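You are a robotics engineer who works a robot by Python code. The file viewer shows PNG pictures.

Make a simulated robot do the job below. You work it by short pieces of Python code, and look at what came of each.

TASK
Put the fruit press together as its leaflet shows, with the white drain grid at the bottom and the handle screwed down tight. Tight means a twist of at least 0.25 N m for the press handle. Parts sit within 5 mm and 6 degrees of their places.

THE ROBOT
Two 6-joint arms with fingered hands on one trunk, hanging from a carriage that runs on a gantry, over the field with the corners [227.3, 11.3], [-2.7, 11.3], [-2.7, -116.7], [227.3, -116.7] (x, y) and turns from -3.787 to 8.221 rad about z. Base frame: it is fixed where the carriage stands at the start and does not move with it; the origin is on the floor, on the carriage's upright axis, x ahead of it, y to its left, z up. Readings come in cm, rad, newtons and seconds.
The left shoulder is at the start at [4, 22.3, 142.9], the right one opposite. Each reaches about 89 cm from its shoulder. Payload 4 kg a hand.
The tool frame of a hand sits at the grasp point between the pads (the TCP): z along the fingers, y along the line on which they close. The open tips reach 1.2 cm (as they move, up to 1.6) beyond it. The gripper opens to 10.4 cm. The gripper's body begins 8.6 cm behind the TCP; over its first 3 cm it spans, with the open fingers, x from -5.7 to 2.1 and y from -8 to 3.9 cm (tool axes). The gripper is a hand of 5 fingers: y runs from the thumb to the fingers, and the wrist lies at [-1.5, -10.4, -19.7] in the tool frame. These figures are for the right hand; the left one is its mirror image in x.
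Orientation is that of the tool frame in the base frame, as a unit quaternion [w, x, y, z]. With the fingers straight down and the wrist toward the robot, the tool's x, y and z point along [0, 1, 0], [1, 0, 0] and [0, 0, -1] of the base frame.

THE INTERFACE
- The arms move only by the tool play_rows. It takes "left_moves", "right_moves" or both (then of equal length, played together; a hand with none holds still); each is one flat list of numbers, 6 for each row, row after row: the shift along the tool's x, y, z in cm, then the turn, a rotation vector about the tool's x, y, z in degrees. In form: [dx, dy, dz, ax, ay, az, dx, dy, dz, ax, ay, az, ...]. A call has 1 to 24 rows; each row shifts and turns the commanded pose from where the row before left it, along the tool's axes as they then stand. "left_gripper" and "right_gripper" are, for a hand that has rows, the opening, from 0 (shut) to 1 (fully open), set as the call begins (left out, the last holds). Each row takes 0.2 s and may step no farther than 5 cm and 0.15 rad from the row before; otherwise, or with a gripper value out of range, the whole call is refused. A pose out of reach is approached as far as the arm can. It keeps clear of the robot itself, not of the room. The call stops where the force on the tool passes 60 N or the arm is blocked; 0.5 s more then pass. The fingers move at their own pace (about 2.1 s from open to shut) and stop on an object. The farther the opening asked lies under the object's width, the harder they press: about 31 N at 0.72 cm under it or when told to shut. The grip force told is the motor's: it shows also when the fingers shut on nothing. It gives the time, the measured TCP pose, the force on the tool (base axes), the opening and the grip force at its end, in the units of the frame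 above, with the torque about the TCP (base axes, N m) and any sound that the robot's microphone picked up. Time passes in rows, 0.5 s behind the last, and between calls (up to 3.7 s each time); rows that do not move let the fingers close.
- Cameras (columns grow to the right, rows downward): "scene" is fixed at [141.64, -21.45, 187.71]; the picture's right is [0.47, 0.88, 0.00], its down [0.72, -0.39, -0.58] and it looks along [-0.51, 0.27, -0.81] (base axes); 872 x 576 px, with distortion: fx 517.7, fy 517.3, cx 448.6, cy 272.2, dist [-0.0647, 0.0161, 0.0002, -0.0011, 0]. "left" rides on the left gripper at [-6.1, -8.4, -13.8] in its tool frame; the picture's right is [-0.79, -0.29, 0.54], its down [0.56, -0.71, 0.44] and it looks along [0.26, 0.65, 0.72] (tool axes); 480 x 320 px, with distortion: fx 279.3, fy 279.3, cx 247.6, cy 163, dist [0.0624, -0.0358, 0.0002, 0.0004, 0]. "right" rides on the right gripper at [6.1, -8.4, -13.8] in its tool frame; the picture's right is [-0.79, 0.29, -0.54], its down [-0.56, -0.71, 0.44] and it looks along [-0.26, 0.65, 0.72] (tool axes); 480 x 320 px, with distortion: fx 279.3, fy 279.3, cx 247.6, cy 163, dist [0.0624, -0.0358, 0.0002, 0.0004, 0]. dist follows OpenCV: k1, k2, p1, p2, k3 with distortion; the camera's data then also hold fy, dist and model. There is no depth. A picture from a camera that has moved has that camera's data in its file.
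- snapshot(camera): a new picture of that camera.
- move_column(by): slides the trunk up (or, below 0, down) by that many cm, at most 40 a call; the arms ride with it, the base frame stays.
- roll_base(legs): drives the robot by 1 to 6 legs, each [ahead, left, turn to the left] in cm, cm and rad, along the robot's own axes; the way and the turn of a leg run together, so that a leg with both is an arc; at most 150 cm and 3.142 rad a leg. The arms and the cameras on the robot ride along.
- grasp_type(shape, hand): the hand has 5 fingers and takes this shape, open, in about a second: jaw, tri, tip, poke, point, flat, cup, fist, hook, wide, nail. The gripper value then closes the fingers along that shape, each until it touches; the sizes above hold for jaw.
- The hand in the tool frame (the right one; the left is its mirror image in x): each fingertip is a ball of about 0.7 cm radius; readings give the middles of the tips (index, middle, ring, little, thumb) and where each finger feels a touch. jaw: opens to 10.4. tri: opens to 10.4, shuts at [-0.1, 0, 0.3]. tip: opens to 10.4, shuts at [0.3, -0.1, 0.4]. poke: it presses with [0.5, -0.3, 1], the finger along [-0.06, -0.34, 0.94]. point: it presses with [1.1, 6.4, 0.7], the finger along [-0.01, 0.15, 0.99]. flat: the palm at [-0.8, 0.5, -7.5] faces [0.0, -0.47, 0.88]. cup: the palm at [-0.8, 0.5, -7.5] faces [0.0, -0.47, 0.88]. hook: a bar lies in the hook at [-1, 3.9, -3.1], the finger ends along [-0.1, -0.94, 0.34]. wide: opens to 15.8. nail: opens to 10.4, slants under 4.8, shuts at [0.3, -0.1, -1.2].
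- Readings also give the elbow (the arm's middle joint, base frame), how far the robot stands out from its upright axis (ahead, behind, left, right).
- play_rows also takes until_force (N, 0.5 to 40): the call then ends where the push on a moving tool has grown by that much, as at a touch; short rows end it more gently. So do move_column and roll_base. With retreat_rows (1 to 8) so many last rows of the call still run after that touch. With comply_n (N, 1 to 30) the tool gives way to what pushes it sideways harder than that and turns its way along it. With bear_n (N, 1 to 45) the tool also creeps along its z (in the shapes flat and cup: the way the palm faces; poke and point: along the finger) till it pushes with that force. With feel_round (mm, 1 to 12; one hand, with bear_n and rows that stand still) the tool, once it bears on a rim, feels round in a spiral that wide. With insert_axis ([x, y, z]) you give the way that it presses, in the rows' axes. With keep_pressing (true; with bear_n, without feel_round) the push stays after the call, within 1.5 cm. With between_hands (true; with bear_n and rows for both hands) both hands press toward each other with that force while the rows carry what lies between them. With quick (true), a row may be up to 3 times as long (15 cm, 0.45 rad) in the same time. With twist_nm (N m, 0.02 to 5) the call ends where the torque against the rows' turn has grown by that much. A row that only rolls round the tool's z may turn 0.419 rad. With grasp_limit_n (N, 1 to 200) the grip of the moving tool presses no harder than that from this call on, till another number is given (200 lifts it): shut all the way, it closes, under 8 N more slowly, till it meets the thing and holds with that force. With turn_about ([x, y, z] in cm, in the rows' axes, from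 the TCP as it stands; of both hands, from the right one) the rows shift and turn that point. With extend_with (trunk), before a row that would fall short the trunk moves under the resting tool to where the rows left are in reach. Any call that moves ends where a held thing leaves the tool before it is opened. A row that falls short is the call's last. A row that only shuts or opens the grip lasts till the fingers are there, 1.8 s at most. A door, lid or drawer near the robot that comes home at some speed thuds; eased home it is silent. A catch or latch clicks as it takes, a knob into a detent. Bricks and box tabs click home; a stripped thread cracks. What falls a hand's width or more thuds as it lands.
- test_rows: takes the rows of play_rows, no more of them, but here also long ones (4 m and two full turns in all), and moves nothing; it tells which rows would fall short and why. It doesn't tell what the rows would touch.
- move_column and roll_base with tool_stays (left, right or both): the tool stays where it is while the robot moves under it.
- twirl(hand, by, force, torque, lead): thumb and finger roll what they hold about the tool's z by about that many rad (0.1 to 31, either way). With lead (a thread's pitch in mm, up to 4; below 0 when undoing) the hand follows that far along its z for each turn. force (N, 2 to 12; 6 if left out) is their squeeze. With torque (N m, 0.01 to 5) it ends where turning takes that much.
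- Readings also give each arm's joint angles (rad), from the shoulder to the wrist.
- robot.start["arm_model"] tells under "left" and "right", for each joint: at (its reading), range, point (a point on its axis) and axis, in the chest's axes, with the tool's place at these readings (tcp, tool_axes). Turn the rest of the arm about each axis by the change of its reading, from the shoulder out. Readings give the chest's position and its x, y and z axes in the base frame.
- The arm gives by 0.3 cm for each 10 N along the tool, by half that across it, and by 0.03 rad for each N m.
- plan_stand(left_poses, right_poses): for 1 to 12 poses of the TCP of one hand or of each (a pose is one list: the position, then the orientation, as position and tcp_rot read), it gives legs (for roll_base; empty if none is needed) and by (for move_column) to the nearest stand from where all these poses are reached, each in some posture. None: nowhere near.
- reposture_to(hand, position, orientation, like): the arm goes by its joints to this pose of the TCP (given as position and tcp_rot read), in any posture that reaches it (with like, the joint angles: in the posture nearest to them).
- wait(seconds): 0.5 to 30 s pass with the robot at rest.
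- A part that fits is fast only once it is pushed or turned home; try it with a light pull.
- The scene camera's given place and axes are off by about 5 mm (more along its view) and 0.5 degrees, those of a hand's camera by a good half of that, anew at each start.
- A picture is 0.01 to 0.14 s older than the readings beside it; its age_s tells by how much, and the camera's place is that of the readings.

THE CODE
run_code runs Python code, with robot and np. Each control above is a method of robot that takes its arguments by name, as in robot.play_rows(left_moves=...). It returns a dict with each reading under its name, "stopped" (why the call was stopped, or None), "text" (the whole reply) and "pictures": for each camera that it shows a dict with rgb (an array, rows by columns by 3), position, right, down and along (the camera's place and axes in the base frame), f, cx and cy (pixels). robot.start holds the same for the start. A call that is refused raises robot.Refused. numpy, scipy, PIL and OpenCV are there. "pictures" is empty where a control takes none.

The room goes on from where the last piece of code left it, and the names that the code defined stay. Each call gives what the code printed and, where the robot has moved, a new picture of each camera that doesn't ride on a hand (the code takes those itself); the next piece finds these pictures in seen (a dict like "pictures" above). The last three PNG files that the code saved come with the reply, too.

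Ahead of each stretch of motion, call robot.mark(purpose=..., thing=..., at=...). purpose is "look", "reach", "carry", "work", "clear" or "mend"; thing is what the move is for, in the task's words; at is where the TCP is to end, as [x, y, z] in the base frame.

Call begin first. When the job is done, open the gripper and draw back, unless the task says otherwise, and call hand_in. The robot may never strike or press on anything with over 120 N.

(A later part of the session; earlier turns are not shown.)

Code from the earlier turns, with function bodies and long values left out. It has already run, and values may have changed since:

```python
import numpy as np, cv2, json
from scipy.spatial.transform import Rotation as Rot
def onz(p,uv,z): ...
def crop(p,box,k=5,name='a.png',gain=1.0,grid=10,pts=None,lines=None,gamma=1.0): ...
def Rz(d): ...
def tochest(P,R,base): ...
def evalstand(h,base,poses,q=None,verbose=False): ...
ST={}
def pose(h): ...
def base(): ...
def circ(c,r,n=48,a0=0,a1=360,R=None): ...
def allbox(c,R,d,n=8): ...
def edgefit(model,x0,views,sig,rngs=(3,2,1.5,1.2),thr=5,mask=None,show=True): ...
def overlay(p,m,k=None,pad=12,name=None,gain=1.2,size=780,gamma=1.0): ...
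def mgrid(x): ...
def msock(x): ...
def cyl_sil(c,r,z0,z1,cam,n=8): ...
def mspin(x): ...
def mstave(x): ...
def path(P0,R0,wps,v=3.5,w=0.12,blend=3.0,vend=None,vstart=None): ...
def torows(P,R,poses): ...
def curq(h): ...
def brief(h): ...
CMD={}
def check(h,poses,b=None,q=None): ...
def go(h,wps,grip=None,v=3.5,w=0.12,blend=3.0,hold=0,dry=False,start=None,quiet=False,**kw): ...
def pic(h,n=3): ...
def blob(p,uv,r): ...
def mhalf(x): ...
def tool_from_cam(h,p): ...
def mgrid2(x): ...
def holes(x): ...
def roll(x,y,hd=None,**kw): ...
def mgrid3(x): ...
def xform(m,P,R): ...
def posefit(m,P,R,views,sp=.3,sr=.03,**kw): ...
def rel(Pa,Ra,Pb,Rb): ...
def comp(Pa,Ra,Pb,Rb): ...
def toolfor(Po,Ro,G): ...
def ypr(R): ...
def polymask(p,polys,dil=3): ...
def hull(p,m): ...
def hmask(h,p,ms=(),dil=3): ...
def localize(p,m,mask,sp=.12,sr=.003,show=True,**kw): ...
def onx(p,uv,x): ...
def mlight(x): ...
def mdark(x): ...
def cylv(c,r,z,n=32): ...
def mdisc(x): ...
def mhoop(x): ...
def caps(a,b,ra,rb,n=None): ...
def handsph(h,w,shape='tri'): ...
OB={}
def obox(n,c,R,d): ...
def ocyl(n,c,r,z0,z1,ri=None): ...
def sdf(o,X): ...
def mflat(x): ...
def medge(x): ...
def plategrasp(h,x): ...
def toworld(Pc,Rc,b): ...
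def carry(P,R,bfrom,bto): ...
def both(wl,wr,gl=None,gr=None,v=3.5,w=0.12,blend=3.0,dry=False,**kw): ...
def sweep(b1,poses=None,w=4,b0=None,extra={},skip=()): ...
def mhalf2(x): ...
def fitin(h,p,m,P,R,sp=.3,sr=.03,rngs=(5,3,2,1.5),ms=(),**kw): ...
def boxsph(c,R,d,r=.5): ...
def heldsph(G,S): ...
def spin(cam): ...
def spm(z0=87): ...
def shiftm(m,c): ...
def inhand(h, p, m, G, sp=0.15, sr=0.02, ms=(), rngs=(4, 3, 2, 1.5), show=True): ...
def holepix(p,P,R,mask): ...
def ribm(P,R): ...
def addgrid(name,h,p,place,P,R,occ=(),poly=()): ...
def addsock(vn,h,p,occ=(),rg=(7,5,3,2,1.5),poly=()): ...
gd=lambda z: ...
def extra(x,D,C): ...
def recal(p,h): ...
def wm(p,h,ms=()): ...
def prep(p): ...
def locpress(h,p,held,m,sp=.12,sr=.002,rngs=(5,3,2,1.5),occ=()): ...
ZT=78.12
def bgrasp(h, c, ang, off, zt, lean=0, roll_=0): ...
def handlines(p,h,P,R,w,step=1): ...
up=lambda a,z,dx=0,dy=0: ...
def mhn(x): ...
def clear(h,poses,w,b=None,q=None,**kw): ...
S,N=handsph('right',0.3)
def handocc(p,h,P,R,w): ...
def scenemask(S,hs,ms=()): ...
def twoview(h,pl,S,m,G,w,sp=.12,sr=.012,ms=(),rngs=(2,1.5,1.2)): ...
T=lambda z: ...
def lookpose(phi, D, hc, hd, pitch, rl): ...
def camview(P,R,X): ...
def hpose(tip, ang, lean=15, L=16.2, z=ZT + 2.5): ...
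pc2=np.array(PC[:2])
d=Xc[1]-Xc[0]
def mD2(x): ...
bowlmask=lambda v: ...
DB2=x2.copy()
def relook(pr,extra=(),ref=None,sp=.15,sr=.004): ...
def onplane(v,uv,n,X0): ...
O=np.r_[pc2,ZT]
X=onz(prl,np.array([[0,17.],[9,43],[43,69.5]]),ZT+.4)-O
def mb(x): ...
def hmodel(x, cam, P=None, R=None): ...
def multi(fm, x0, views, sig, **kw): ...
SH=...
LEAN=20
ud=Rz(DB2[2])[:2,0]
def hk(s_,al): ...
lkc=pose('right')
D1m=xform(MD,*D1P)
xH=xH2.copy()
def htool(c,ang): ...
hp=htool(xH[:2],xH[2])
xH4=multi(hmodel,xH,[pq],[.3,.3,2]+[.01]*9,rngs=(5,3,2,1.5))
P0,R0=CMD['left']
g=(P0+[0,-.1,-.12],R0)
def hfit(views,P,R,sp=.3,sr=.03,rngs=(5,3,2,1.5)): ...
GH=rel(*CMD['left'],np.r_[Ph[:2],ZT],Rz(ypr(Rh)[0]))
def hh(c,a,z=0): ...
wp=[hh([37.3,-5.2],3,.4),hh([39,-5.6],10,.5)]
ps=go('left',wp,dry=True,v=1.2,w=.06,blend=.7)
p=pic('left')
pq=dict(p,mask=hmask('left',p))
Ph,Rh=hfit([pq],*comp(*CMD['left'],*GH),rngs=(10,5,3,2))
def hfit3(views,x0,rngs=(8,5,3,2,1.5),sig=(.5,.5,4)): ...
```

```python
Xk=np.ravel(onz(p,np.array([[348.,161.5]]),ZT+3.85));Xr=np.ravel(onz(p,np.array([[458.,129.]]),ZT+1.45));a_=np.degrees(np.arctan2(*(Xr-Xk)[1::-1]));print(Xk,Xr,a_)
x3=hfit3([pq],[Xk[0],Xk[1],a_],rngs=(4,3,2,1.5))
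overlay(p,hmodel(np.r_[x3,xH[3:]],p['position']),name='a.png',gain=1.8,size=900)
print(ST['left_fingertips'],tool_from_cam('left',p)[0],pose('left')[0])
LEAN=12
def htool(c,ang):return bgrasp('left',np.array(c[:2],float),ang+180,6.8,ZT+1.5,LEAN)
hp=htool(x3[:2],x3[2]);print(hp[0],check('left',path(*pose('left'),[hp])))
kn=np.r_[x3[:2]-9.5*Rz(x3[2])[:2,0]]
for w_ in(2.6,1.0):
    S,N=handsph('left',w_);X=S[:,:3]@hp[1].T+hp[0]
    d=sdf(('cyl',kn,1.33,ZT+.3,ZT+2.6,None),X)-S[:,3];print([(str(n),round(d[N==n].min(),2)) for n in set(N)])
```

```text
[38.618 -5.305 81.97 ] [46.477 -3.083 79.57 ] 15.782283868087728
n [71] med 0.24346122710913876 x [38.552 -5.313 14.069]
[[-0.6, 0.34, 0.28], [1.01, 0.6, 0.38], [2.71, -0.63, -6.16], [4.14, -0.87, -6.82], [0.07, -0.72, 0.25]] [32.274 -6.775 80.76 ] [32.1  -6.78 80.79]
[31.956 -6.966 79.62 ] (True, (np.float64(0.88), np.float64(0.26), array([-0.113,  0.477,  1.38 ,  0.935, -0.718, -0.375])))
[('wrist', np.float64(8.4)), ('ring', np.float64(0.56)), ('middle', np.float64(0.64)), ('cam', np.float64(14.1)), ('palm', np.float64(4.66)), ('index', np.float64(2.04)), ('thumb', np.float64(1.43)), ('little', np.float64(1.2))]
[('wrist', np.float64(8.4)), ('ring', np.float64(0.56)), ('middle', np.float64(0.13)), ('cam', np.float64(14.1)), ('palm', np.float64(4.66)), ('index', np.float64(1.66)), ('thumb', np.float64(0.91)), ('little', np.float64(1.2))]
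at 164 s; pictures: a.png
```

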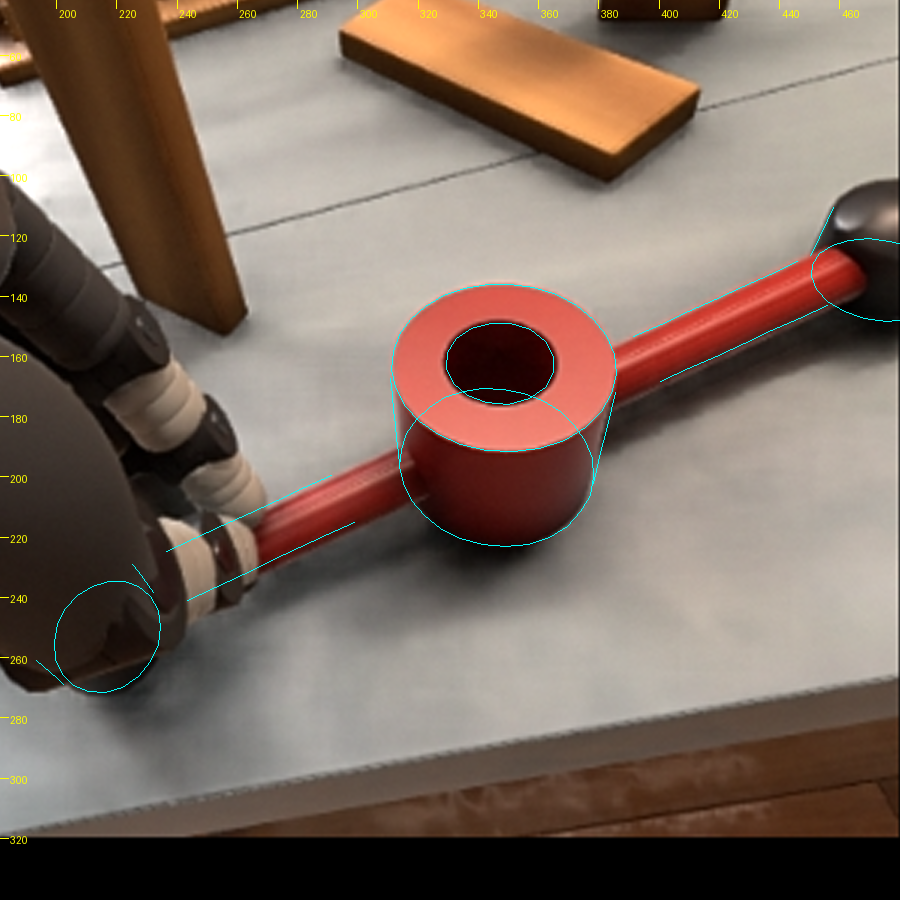

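```python
def htool(c,ang):return bgrasp('left',np.array(c[:2],float),ang+180,6.7,ZT+1.5,LEAN)
hp=htool(x3[:2],x3[2]);hp=(hp[0]+hp[1][:,1]*.12,hp[1])
robot.mark(purpose='mend',thing='press handle (regrip lower on its rod)',at=list(np.round(hp[0],1)))
P0,R0=CMD['left']
r=go('left',[(P0+[0,0,.25],R0)],grip=.22,hold=1)
r=go('left',[up(hp,.8),hp],v=.5,w=.06,blend=.2,until_force=4)
p=pic('left');pq=dict(p,mask=hmask('left',p))
x3b=hfit3([pq],x3,rngs=(4,3,2,1.5))
Ph,Rh=hfit([pq],np.r_[x3b[:2],ZT],Rz(x3b[2]),sp=.2,sr=.01);print(Ph,ypr(Rh))
Pt,Rt=tool_from_cam('left',p);G=rel(Pt,Rt,Ph,Rh);print(Pt,G[0]+G[1]@[-6.7,0,1.45],ST['left_fingertips'])
overlay(p,hmodel(xH,p['position'],Ph,Rh),name='a.png',gain=1.8,size=900)
```

```text
left t 164.6 P [32.33 -6.93 80.61] yaw 100.9 z-axis [ 0.34   0.06  -0.938] F [-0.2, 0.2, 0.5] T [0.01, 0.0, 0.01] w 0.87 g 0.0 stopped: None
    left joints allow a turn about the tool's z of: [0.698, -2.793]
left t 166.2 P [32.11 -6.81 79.67] yaw 104.3 z-axis [ 0.202  0.053 -0.978] F [0.0, -1.1, -0.8] T [0.0, -0.03, -0.02] w 2.44 g 0.1 stopped: None
    left joints allow a turn about the tool's z of: [1.047, -2.793]
n [65] med 0.23618602762890248 x [38.253 -5.435 14.037]
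n [66] med 0.1707178947695504 x [ 0.001  0.044 -0.036  0.007  0.001 -0.002]
[38.254 -5.391 78.084] [13.922 -0.043  0.394]
[31.947 -6.899 79.679] [ 0.243 -0.062  0.101] [[-0.78, 1.82, 0.45], [0.99, 1.89, 0.4], [2.64, -0.76, -5.48], [4.22, -1.04, -6.28], [0.02, -1.92, 0.35]]
at 166 s; pictures: scene, a.png
```

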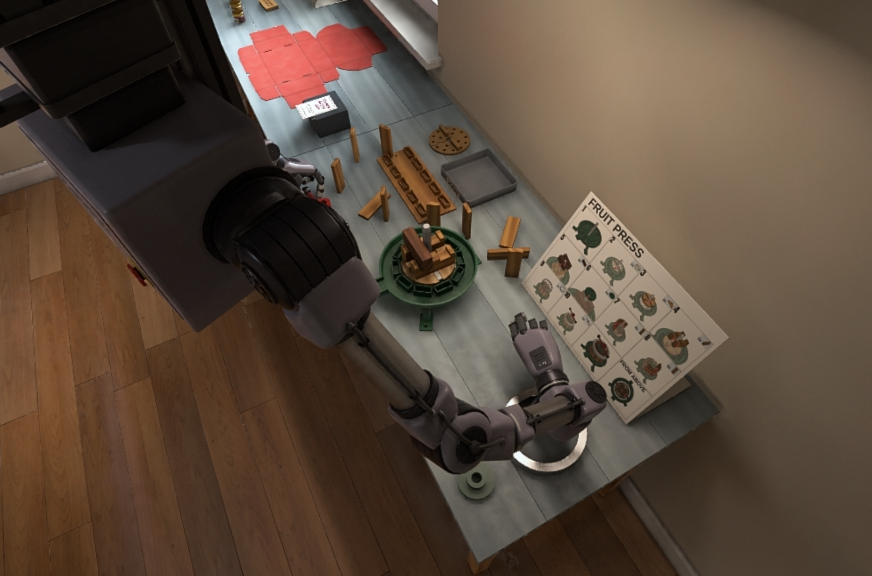

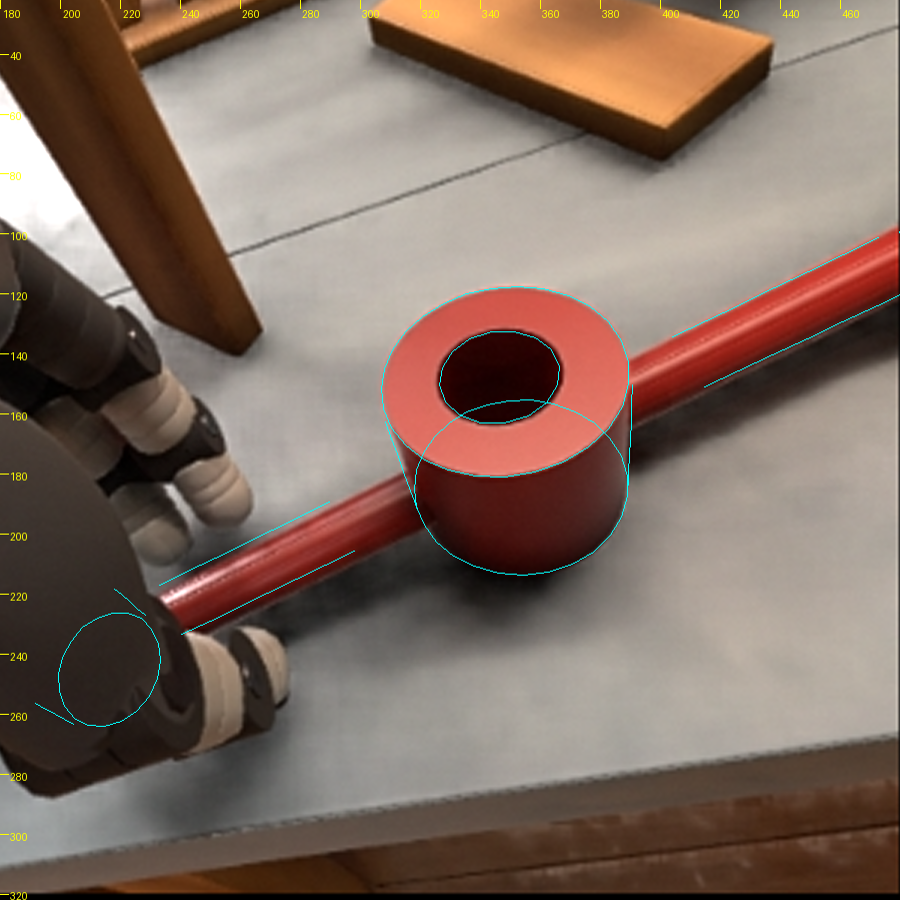

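```python
P0,R0=CMD['left']
r=go('left',[(P0+[-.1,0,-.14],R0)],grip=0,hold=4)
p=pic('left');pq=dict(p,mask=hmask('left',p))
Ph,Rh=hfit([pq],Ph,Rh,sp=.2,sr=.02);print(Ph,ypr(Rh))
Pt,Rt=tool_from_cam('left',p);G=rel(Pt,Rt,Ph,Rh);print(Pt,G[0]+G[1]@[-6.7,0,1.45],ST['left_fingertips'])
overlay(p,hmodel(xH,p['position'],Ph,Rh),name='a.png',gain=1.8,size=900)
GH=rel(*CMD['left'],np.r_[Ph[:2],ZT],Rz(ypr(Rh)[0]))
```

```text
left t 168.3 P [32.04 -6.79 79.68] yaw 104.3 z-axis [ 0.202  0.053 -0.978] F [-0.6, -0.8, 0.0] T [-0.01, -0.04, 0.04] w 0.23 g 31.3 stopped: None
    left_mean force: [-0.31, 0.41, -0.07]
    left_touch: [[-0.63, 0.34, 0.42], [1.01, 0.22, 0.2], -, -, [0.09, -0.91, 0.2]]
    right_mean force: [-0.14, -0.05, 0.15]
    left joints allow a turn about the tool's z of: [1.047, -2.793]
n [70] med 0.18208094278963413 x [ 0.128  0.05   0.069 -0.004  0.003  0.006]
[38.382 -5.341 78.153] [14.29   0.204  0.193]
[32.04  -6.802 79.624] [ 0.184 -0.155 -0.042] [[-0.6, 0.55, 0.41], [0.98, 0.65, 0.41], [2.75, -0.67, -6.32], [4.21, -0.85, -6.86], [0.21, -1.45, 0.26]]
at 168 s; pictures: scene, a.png
```

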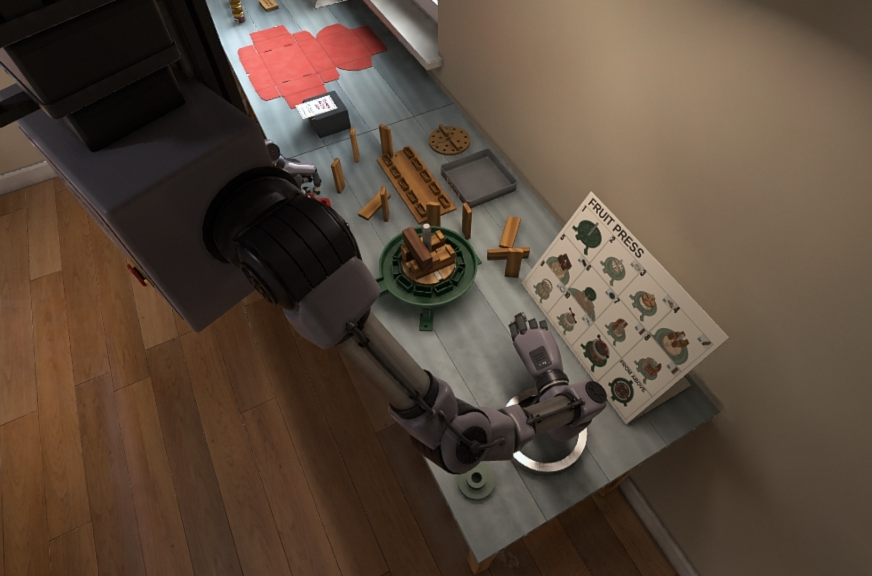

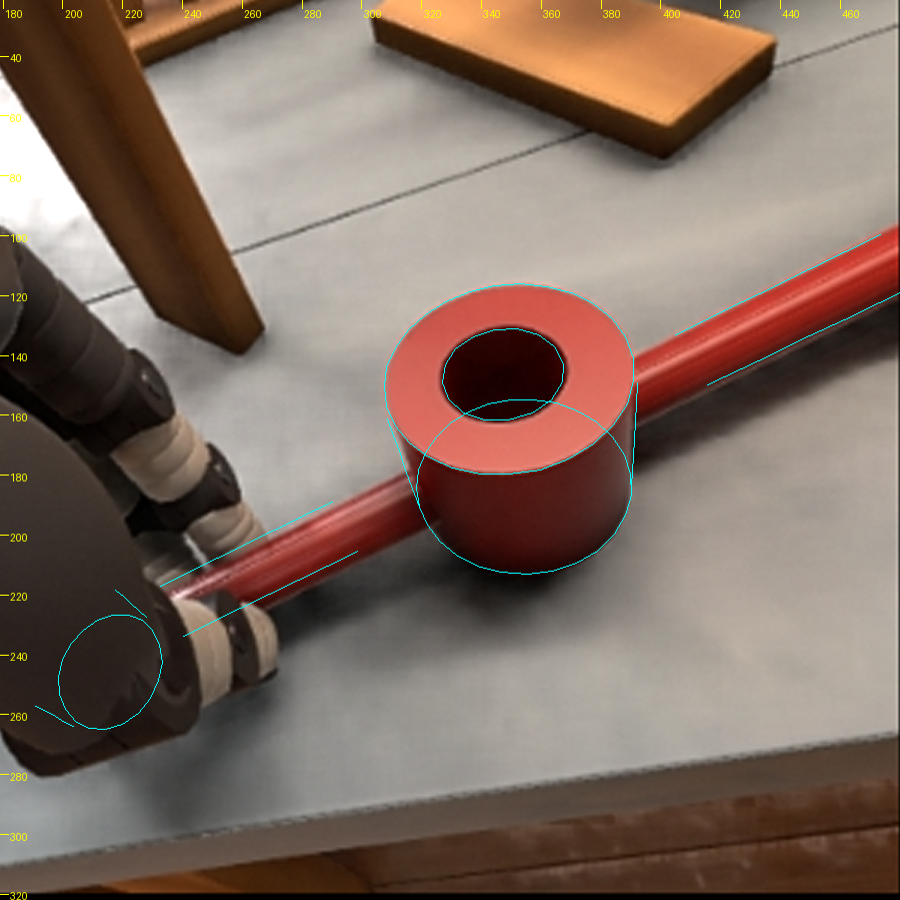

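```python
b0=base();B2=(b0[0]+25.5,b0[1]-1.2,b0[2]-2,143.)
def hk(s_,al,lat=0):
    K=DB2[:2]+ud*(s_-5.135-1.33)+lat*np.array([-ud[1],ud[0]]);return hh(K-9.5*Rz(al)[:2,0],al)
e=toworld(*tochest(*pose('left'),b0),B2);print(e[0])
seq=[hk(-.8,62),hk(5,59),hk(9.3,52)]
print(evalstand('left',B2,[e]+seq)[0],evalstand('right',B2,[lkc])[0])
sweep(B2,w=1.0,extra={'left':heldsph(GH,SH)},skip=['table'])
robot.mark(purpose='carry',thing='press handle (as a poker)',at=list(np.round(e[0],1)))
r=roll(*B2[:3],tool_stays='right');brief('left')
p=pic('left');pq=dict(p,mask=hmask('left',p))
Ph,Rh=hfit([pq],*comp(*pose('left'),*GH),sp=.3,sr=.04,rngs=(10,5,3,2));print(Ph,ypr(Rh),ypr(comp(*pose('left'),*GH)[1]))
overlay(p,hmodel(xH,p['position'],Ph,Rh),name='a.png',gain=1.8,size=900)
```

```text
[58.423 -6.166 79.68 ]
0.46373166667467014 0.49933379576613157
sweep left [(2.22, 'spout', 'held', 0), (2.55, 'bowl', 'held', 0), (2.76, 's6', 'index', 0)]
sweep right [(4.2, 'hoop', 'cam', 0), (8.25, 'disc', 'cam', 0), (12.23, 'leaflet', 'thumb', 0)]
base [110.4  -32.24 108.3  143.03] None []
left t 174.0 P [58.53 -6.37 79.6 ] yaw 102.4 z-axis [ 0.205  0.046 -0.978] F [0.2, -0.1, 0.5] T [0.05, -0.04, 0.05] w 0.19 g 31.1 stopped: None
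    left_touch: [[-0.57, 0.32, 0.42], [1.01, 0.23, 0.19], -, -, [-0.01, -0.95, 0.12]]
n [64] med 0.17480387340173645 x [ 0.006 -0.08  -0.067  0.003 -0.001  0.01 ]
[65.038 -5.157 78.188] [13.165 -0.21   0.252] [12.578 -0.129  0.072]
at 174 s; pictures: scene, a.png
```

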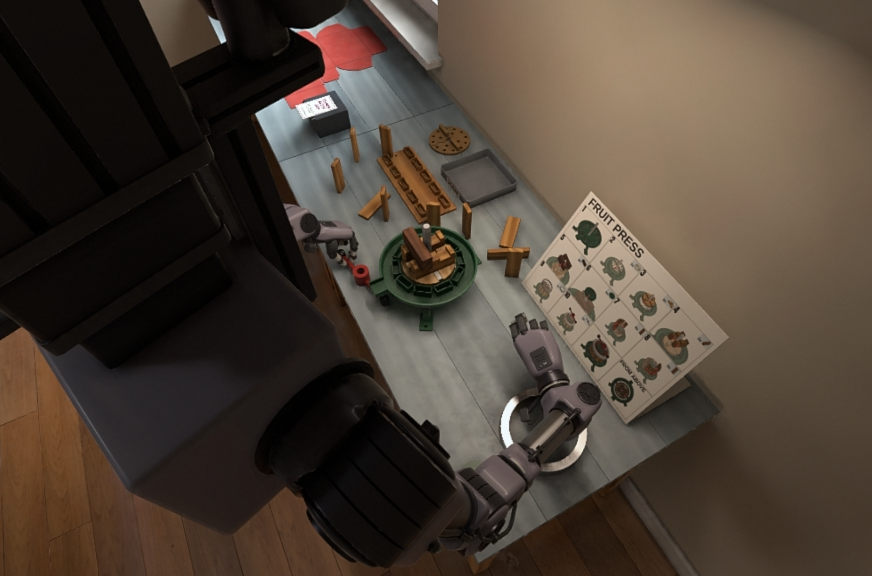

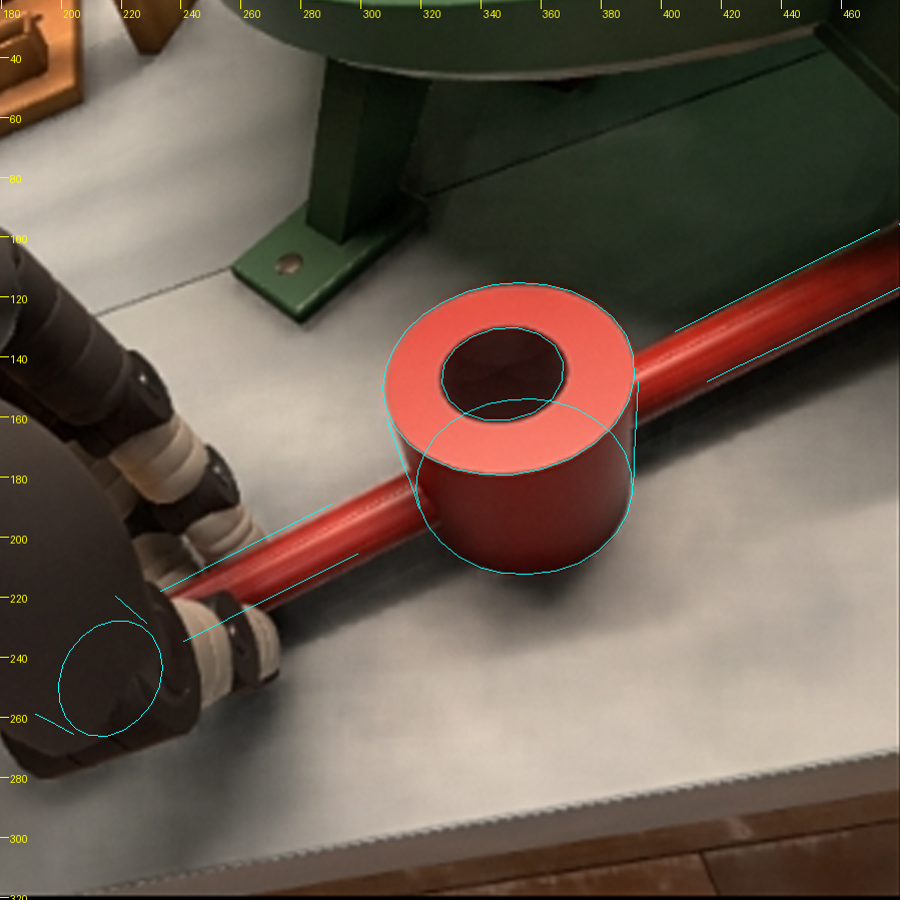

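```python
pr=pic('right',6);prl=relook(pr,[D1m]);s=pic('scene')
def foot(a):return allbox(O+Rz(a)@[12.55,0,.23],Rz(a),(4.4,3.05,.46),4)
def fitD2(prl,x0,rngs=(5,3,2,1.5),ms=()):
    return edgefit(mD2,x0,[dict(prl,mask=polymask(prl,[hull(prl,[(circ(np.r_[pc2,z],r_,40),None) for z,r_ in((83.1,11.0),(84.2,11.9),(86.3,11.9))])]+[hull(prl,m) for m in ms],1))],[1,1,10],rngs=rngs)
x2=fitD2(prl,DB2)
print('corner seen',onz(p,np.array([[370.,53.2]]),ZT),'model',np.r_[x2[:2],ZT]+Rz(x2[2])@[-5.135,-1.245,0])
crop(p,(240,0,440,140),k=6,name='a.png',gamma=.55,grid=20,lines=[l for l,_ in mD2(x2)+foot(210)])
crop(prl,(0,0,220,200),k=5,name='b.png',gamma=.7,grid=20,lines=[l for l,_ in mD2(x2)+foot(330)+foot(90)])
```

```text
n [44] med 0.23683287724610633 x [-0.068 -0.058  0.124 -0.002  0.    -0.002]
n [38] med 0.14092494937630462 x [73.907  9.935 31.776]
corner seen [69.796  5.811 78.12 ] model [70.197  6.172 78.12 ]
at 174 s; pictures: a.png, b.png
```

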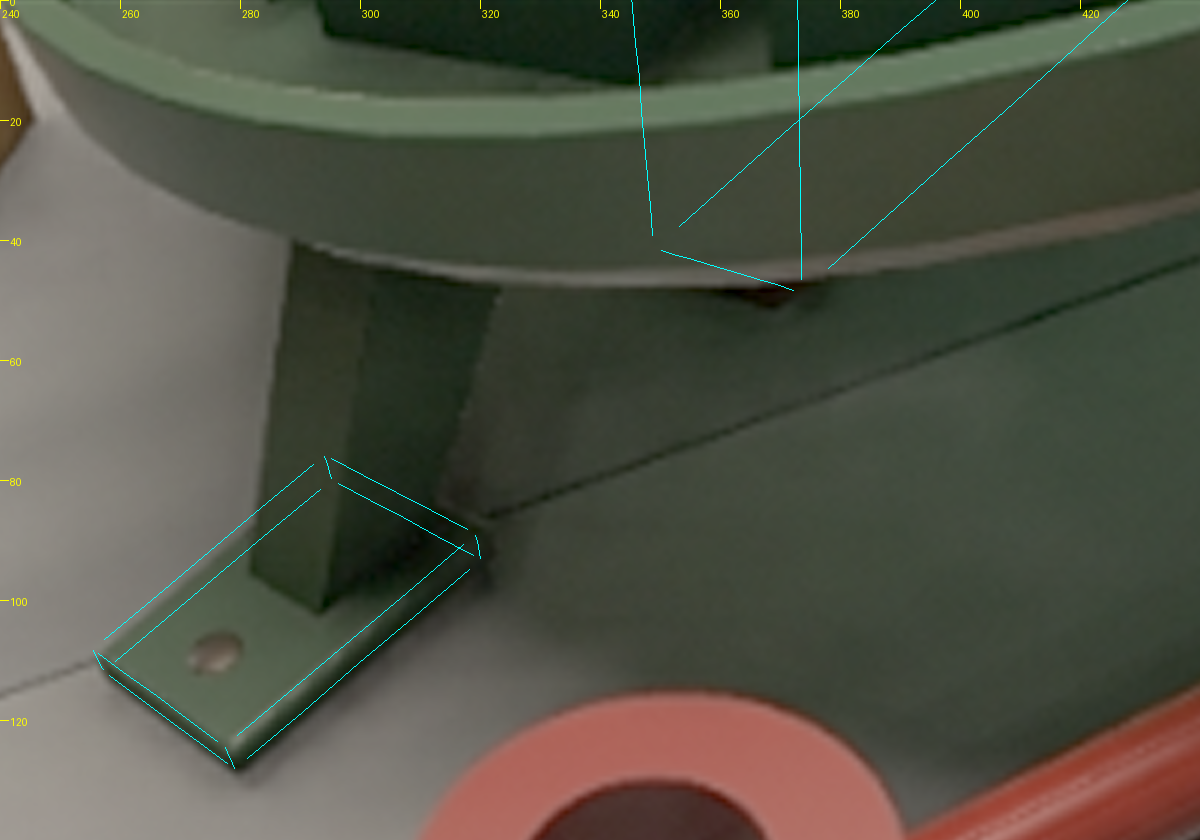

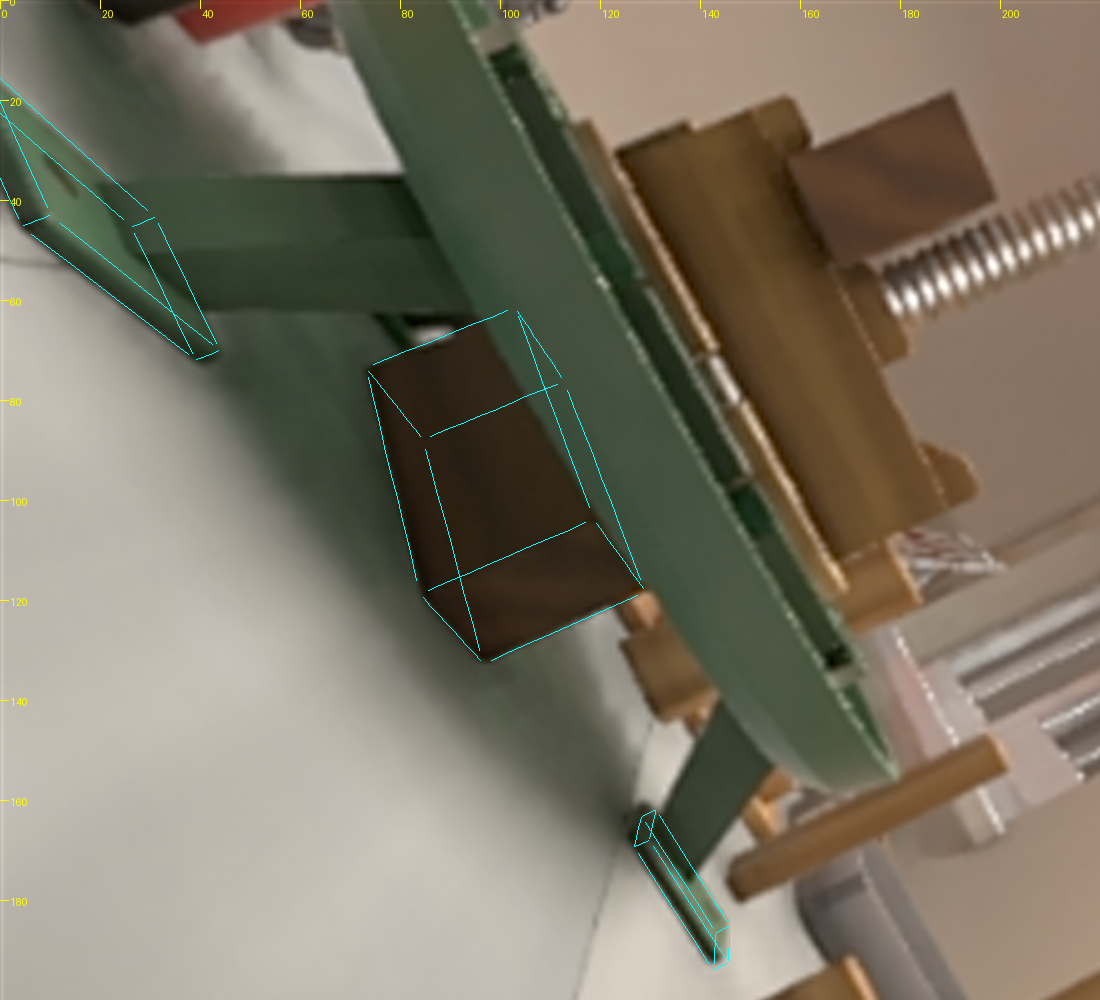

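```python
cn=np.ravel(onz(p,np.array([[368.7,51.]]),ZT));print(cn)
mc=np.r_[x2[:2],ZT]+Rz(x2[2])@[-5.135,-1.245,0];DB2=np.r_[x2[:2]+(cn-mc)[:2]*[.9,.5],x2[2]];print(DB2)
obox('DB2',(DB2[0],DB2[1],ZT+2.11),Rz(DB2[2]),(10.27,2.49,4.22));ud=Rz(DB2[2])[:2,0]
GH=rel(*pose('left'),np.r_[Ph[:2],ZT],Rz(ypr(Rh)[0]));GH[0][:]=GH[0]
def hK(K,al):return hh(np.array(K)-9.5*Rz(al)[:2,0],al)
CMD.clear()
wp=[hK((71.8,.3),30),hK((69.0,3.2),50),hk(-.7,64)]
ps=go('left',wp,dry=True,v=.9,w=.07,blend=.4);print([np.round(g[0],2) for g in wp])
print(clear('left',path(*pose('left'),wp,v=.3,w=.015,blend=.4),1.0,skip=['table'],extra=heldsph(GH,SH),top=6))
ps2=path(*wp[-1],[hk(5,61),hk(9.2,53)],v=.4,w=.02,blend=.4)
print(clear('left',ps2,1.0,skip=['table','DB2'],extra=heldsph(GH,SH),top=6),len(ps2))
```

```text
[69.802  6.128 78.12 ]
[73.551  9.913 31.776]
rows 15 ok True (np.float64(0.62), np.float64(0.26), array([-0.25 ,  0.219,  1.445, -0.278, -0.643,  1.148]))
[array([57.7, -7.5, 79.6]), array([58.41, -8.95, 79.6 ]), array([60.13, -8.21, 79.6 ])]
[(0.46, 'leg210', 'held', 60), (0.71, 'foot210', 'held', 60), (0.85, 'DB2', 'held', 57), (2.33, 'bowl', 'held', 60), (2.43, 'spout', 'held', 11), (2.83, 'bowl2', 'held', 60)]
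[(0.42, 'rim', 'index', 24), (0.55, 'leg210', 'held', 0), (0.71, 'bowl2', 'index', 24), (0.79, 'foot210', 'held', 0), (1.08, 'bowl', 'held', 24), (1.57, 'spout', 'thumb', 24)] 25
at 174 s; pictures: none, as the robot has not moved
```

```python
wp[-1]=hk(-.55,65)
robot.mark(purpose='reach',thing='second dark block under the press (with the handle as poker)',at=list(np.round(wp[-1][0],1)))
r=go('left',wp,v=.9,w=.07,blend=.4,until_force=5)
def see():
    global p,pq,pr,prl,Ph,Rh
    p=pic('left');pq=dict(p,mask=hmask('left',p))
    Ph,Rh=hfit([pq],*comp(*pose('left'),*GH),sp=.3,sr=.03,rngs=(8,5,3,2));print('handle',Ph,ypr(Rh),'knob',(Ph+Rh@[9.5,0,1.4]),'planned',comp(*(CMD['left'] or pose('left')),*GH)[0])
    pr=pic('right',6);prl=relook(pr,[D1m])
see()
x2=fitD2(prl,[73.9,9.95,31.8])
overlay(p,hmodel(xH,p['position'],Ph,Rh),name='a.png',gain=1.8,size=900)
crop(prl,(0,0,220,200),k=5,name='b.png',gamma=.7,grid=20,lines=[l for l,_ in hmodel(xH,prl['position'],Ph,Rh)])
```

```text
left t 177.6 P [60.42 -8.16 79.53] yaw 153.9 z-axis [ 0.091  0.195 -0.976] F [0.1, -1.3, 0.0] T [0.05, -0.01, -0.14] w 0.15 g 31.1 stopped: None
    left_touch: [[-0.39, 0.11, 0.33], [0.95, 0.32, 0.31], -, -, [0.02, -1.03, 0.14]]
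    left joints allow a turn about the tool's z of: [3.491, -2.443]
n [28] med 0.40109387403895225 x [-0.206  1.019 -1.301  0.125  0.012 -0.007]
handle [63.306 -1.278 76.786] [64.131 -6.521  3.84 ] knob [67.44   7.031 79.253] planned [63.572 -2.391 78.12 ]
n [44] med 0.22210382769515463 x [-0.06  -0.067  0.122 -0.001  0.    -0.002]
n [38] med 0.1140894691845864 x [73.889  9.938 31.619]
at 178 s; pictures: scene, a.png, b.png
```

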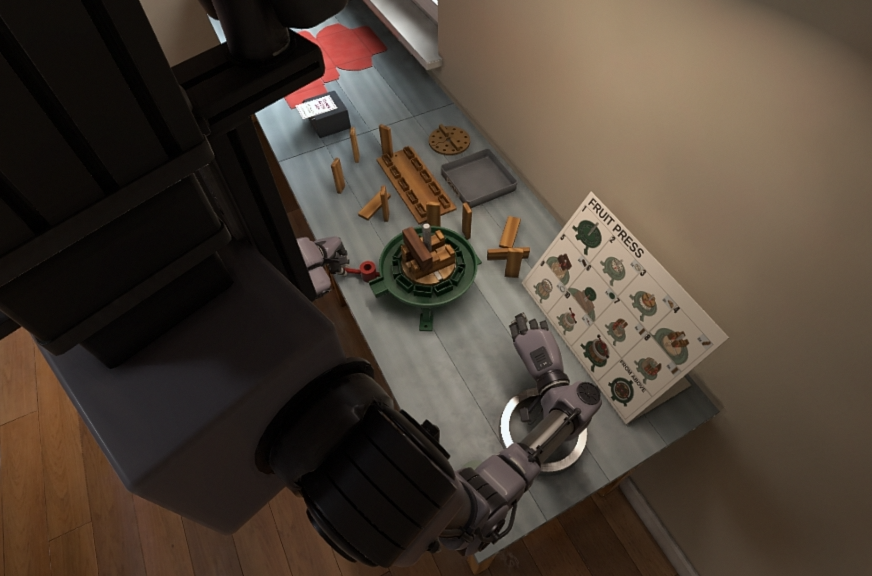

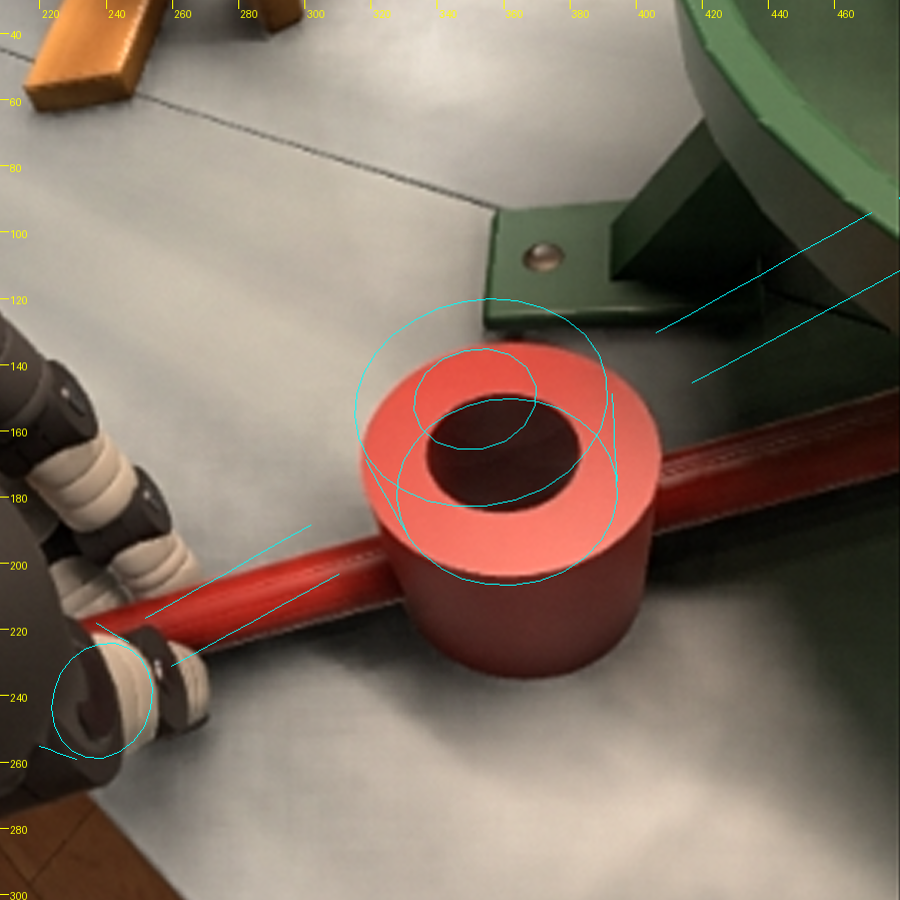

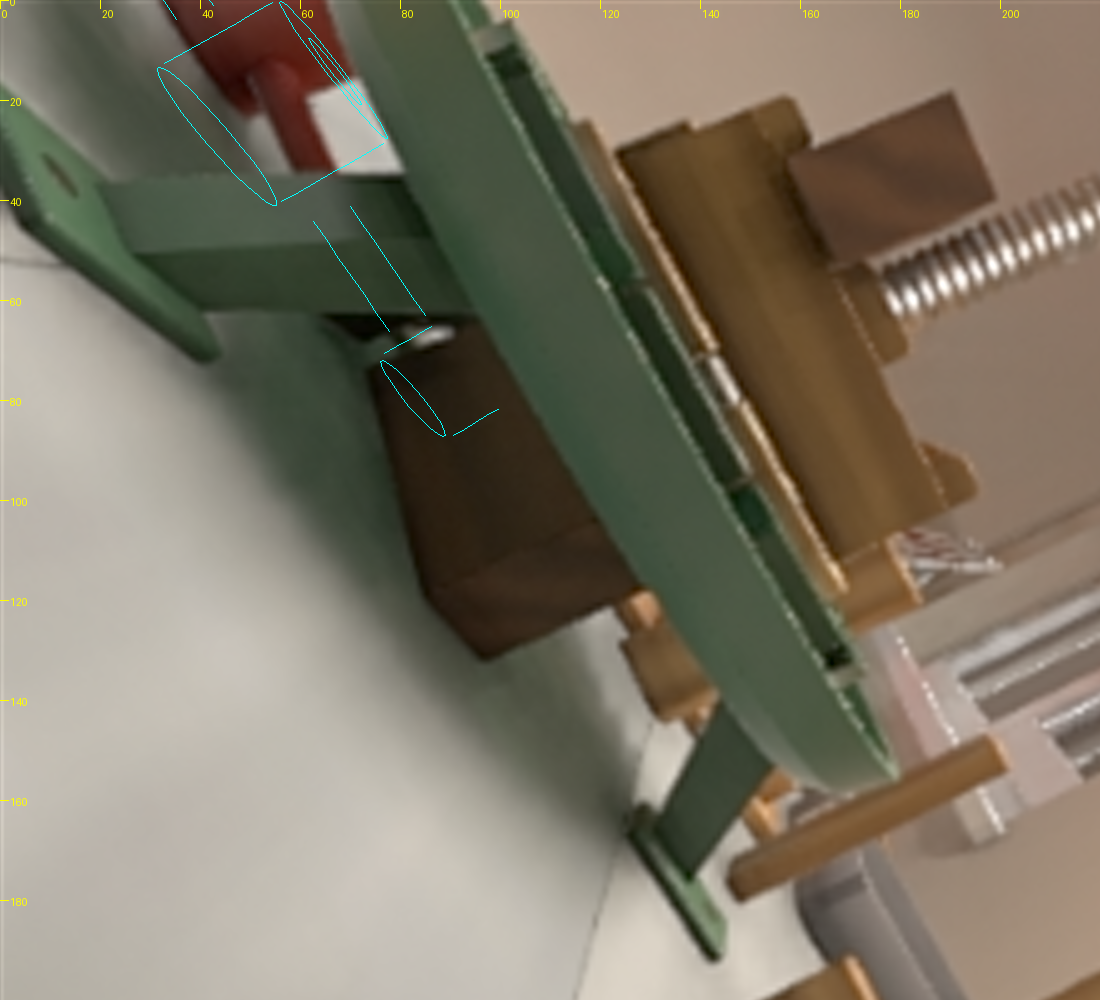

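```python
def hinit(p,uh,ur):
    Xk=np.ravel(onz(p,np.array([uh],float),ZT+3.85));Xr=np.ravel(onz(p,np.array([ur],float),ZT+1.45));return [Xk[0],Xk[1],np.degrees(np.arctan2(*(Xr-Xk)[1::-1]))]
x0=hinit(p,(359.5,167),(478,161));print(x0)
bm=lambda v:polymask(v,[hull(v,[(circ(np.r_[pc2,z],r_,40),None) for z,r_ in((83.1,11.0),(84.2,11.9),(86.3,11.9))])],1)
pq=dict(p,mask=hmask('left',p)|bm(p))
x3=hfit3([pq],x0,rngs=(5,3,2,1.5));K=x3[:2]+9.5*Rz(x3[2])[:2,0];print(x3,K,'tool yaw-90',ypr(pose('left')[1])[0]-180, x3[:2]-6.6*Rz(x3[2])[:2,0])
overlay(p,hmodel(np.r_[x3,xH[3:]],p['position']),name='a.png',gain=1.8,size=900)
crop(prl,(0,0,130,130),k=8,name='b.png',gamma=.7,grid=20,lines=[l for l,_ in hmodel(np.r_[x3,xH[3:]],prl['position'])])
print(ST['left_fingertips'])
```

```text
[np.float64(64.87841767957175), np.float64(-3.1633144274437015), np.float64(51.61463068495049)]
n [62] med 0.29108095356165153 x [64.842 -3.129 51.341]
[64.842 -3.129 51.341] [70.777  4.289] tool yaw-90 -296.0987879152178 [60.719 -8.283]
[[-0.57, 0.51, 0.36], [0.93, 0.69, 0.52], [2.76, -0.47, -6.62], [4.33, -0.71, -7.12], [0.12, -1.37, 0.2]]
at 178 s; pictures: a.png, b.png
```

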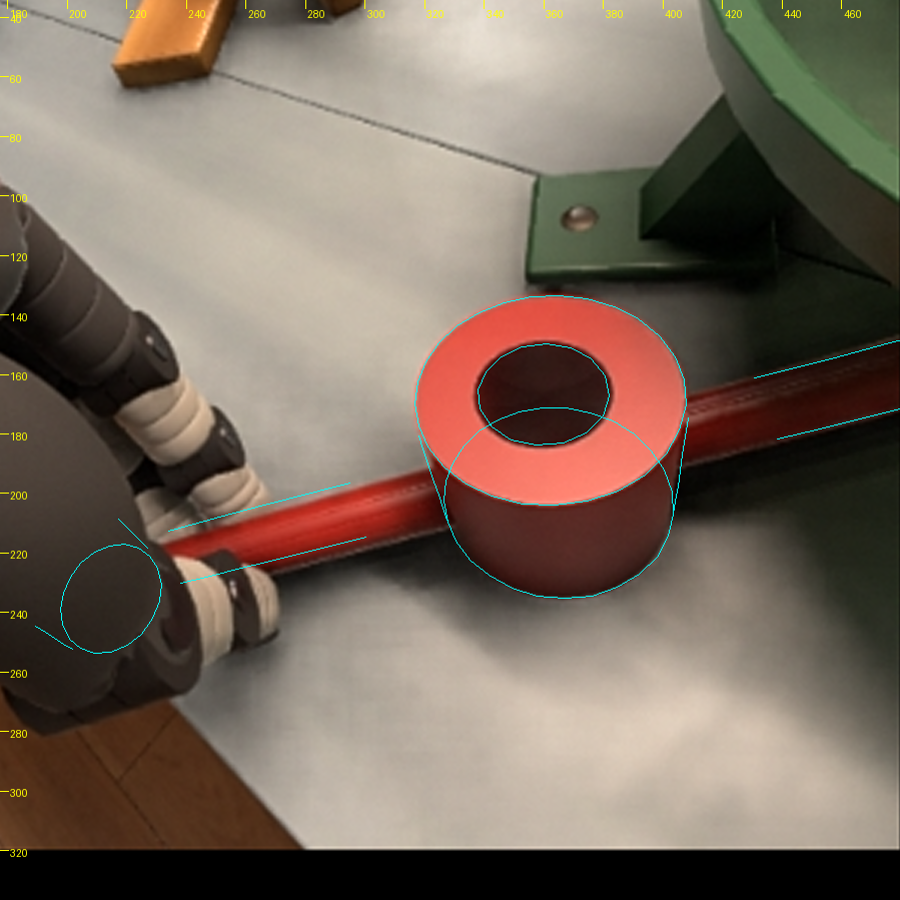

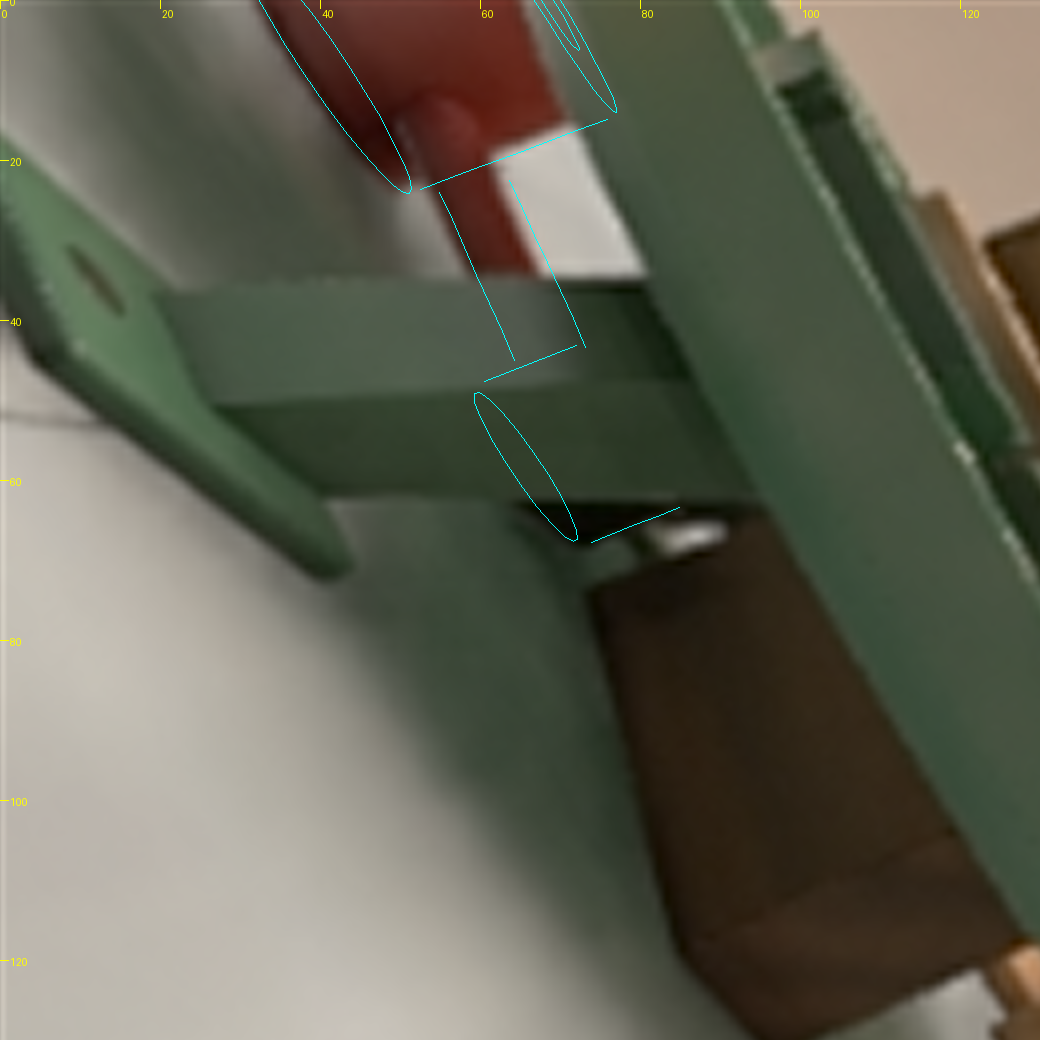

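```python
Pt,Rt=tool_from_cam('left',p);print(Pt,hh(x3[:2],x3[2])[0],CMD['left'][0])
dP=CMD['left'][0]-Pt;dP[2]=0
def hh2(c,a,lag=0):
    P,R=hh(c,a);return P+dP,Rz(lag)@R
hs=[((64.47,-3.6),53,8),((64.47,-3.6),64,1),((64.72,-2.9),71.5,0)]
wp=[hh2(*h_) for h_ in hs]
print(clear('left',path(*hh(x3[:2],x3[2]),[hh(*h_[:2]) for h_ in hs],v=.1,w=.01,blend=.1),1.0,skip=['table'],extra=heldsph(GH,SH),top=4))
r=go('left',wp,v=.5,w=.05,blend=.1,until_force=5)
def see(x0):
    global p,pq,pr,prl,x3,Pt,Rt
    p=pic('left');pq=dict(p,mask=hmask('left',p)|bm(p));Pt,Rt=tool_from_cam('left',p)
    x3=hfit3([pq],x0,rngs=(12,8,5,3,2,1.5),sig=(.7,.7,6));K=x3[:2]+9.5*Rz(x3[2])[:2,0];print('handle',x3,'knob',K,'hand heading',(ypr(Rt)[0]-180)%360,Pt)
    pr=pic('right',6);prl=relook(pr,[D1m])
    overlay(p,hmodel(np.r_[x3,xH[3:]],p['position']),name='a.png',gain=1.8,size=800)
see([64.72,-2.9,71.5]);x2=fitD2(prl,[73.9,9.95,31.8])
crop(prl,(0,0,160,160),k=6,name='b.png',gamma=.7,grid=20,lines=[l for l,_ in hmodel(np.r_[x3,xH[3:]],prl['position'])])
```

```text
[60.662 -8.189 79.549] [60.476 -8.106 79.6  ] [60.505 -8.258 79.6  ]
[(0.46, 'DB2', 'held', 20), (0.96, 'leg210', 'held', 40), (1.27, 'foot210', 'held', 40), (2.33, 'bowl', 'held', 40)]
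left t 179.7 P [62.28 -9.03 79.57] yaw 160.7 z-axis [ 0.067  0.201 -0.977] F [0.1, -1.4, 0.0] T [0.07, 0.02, -0.12] w 0.12 g 31.2 stopped: None
    left_touch: [[-0.54, 0.23, 0.26], [0.96, 0.16, 0.2], -, -, [-0.05, -1.03, 0.16]]
    left joints allow a turn about the tool's z of: [3.665, -2.094]
n [63] med 0.3160030583799909 x [65.097 -3.098 68.484]
handle [65.097 -3.098 68.484] knob [68.581  5.74 ] hand heading 70.53960577903234 [62.323 -9.15  79.608]
n [41] med 0.22244784369498738 x [-0.107 -0.023  0.104 -0.     0.001 -0.001]
n [38] med 0.1306066073632888 x [74.085 10.208 29.899]
at 180 s; pictures: scene, a.png, b.png
```

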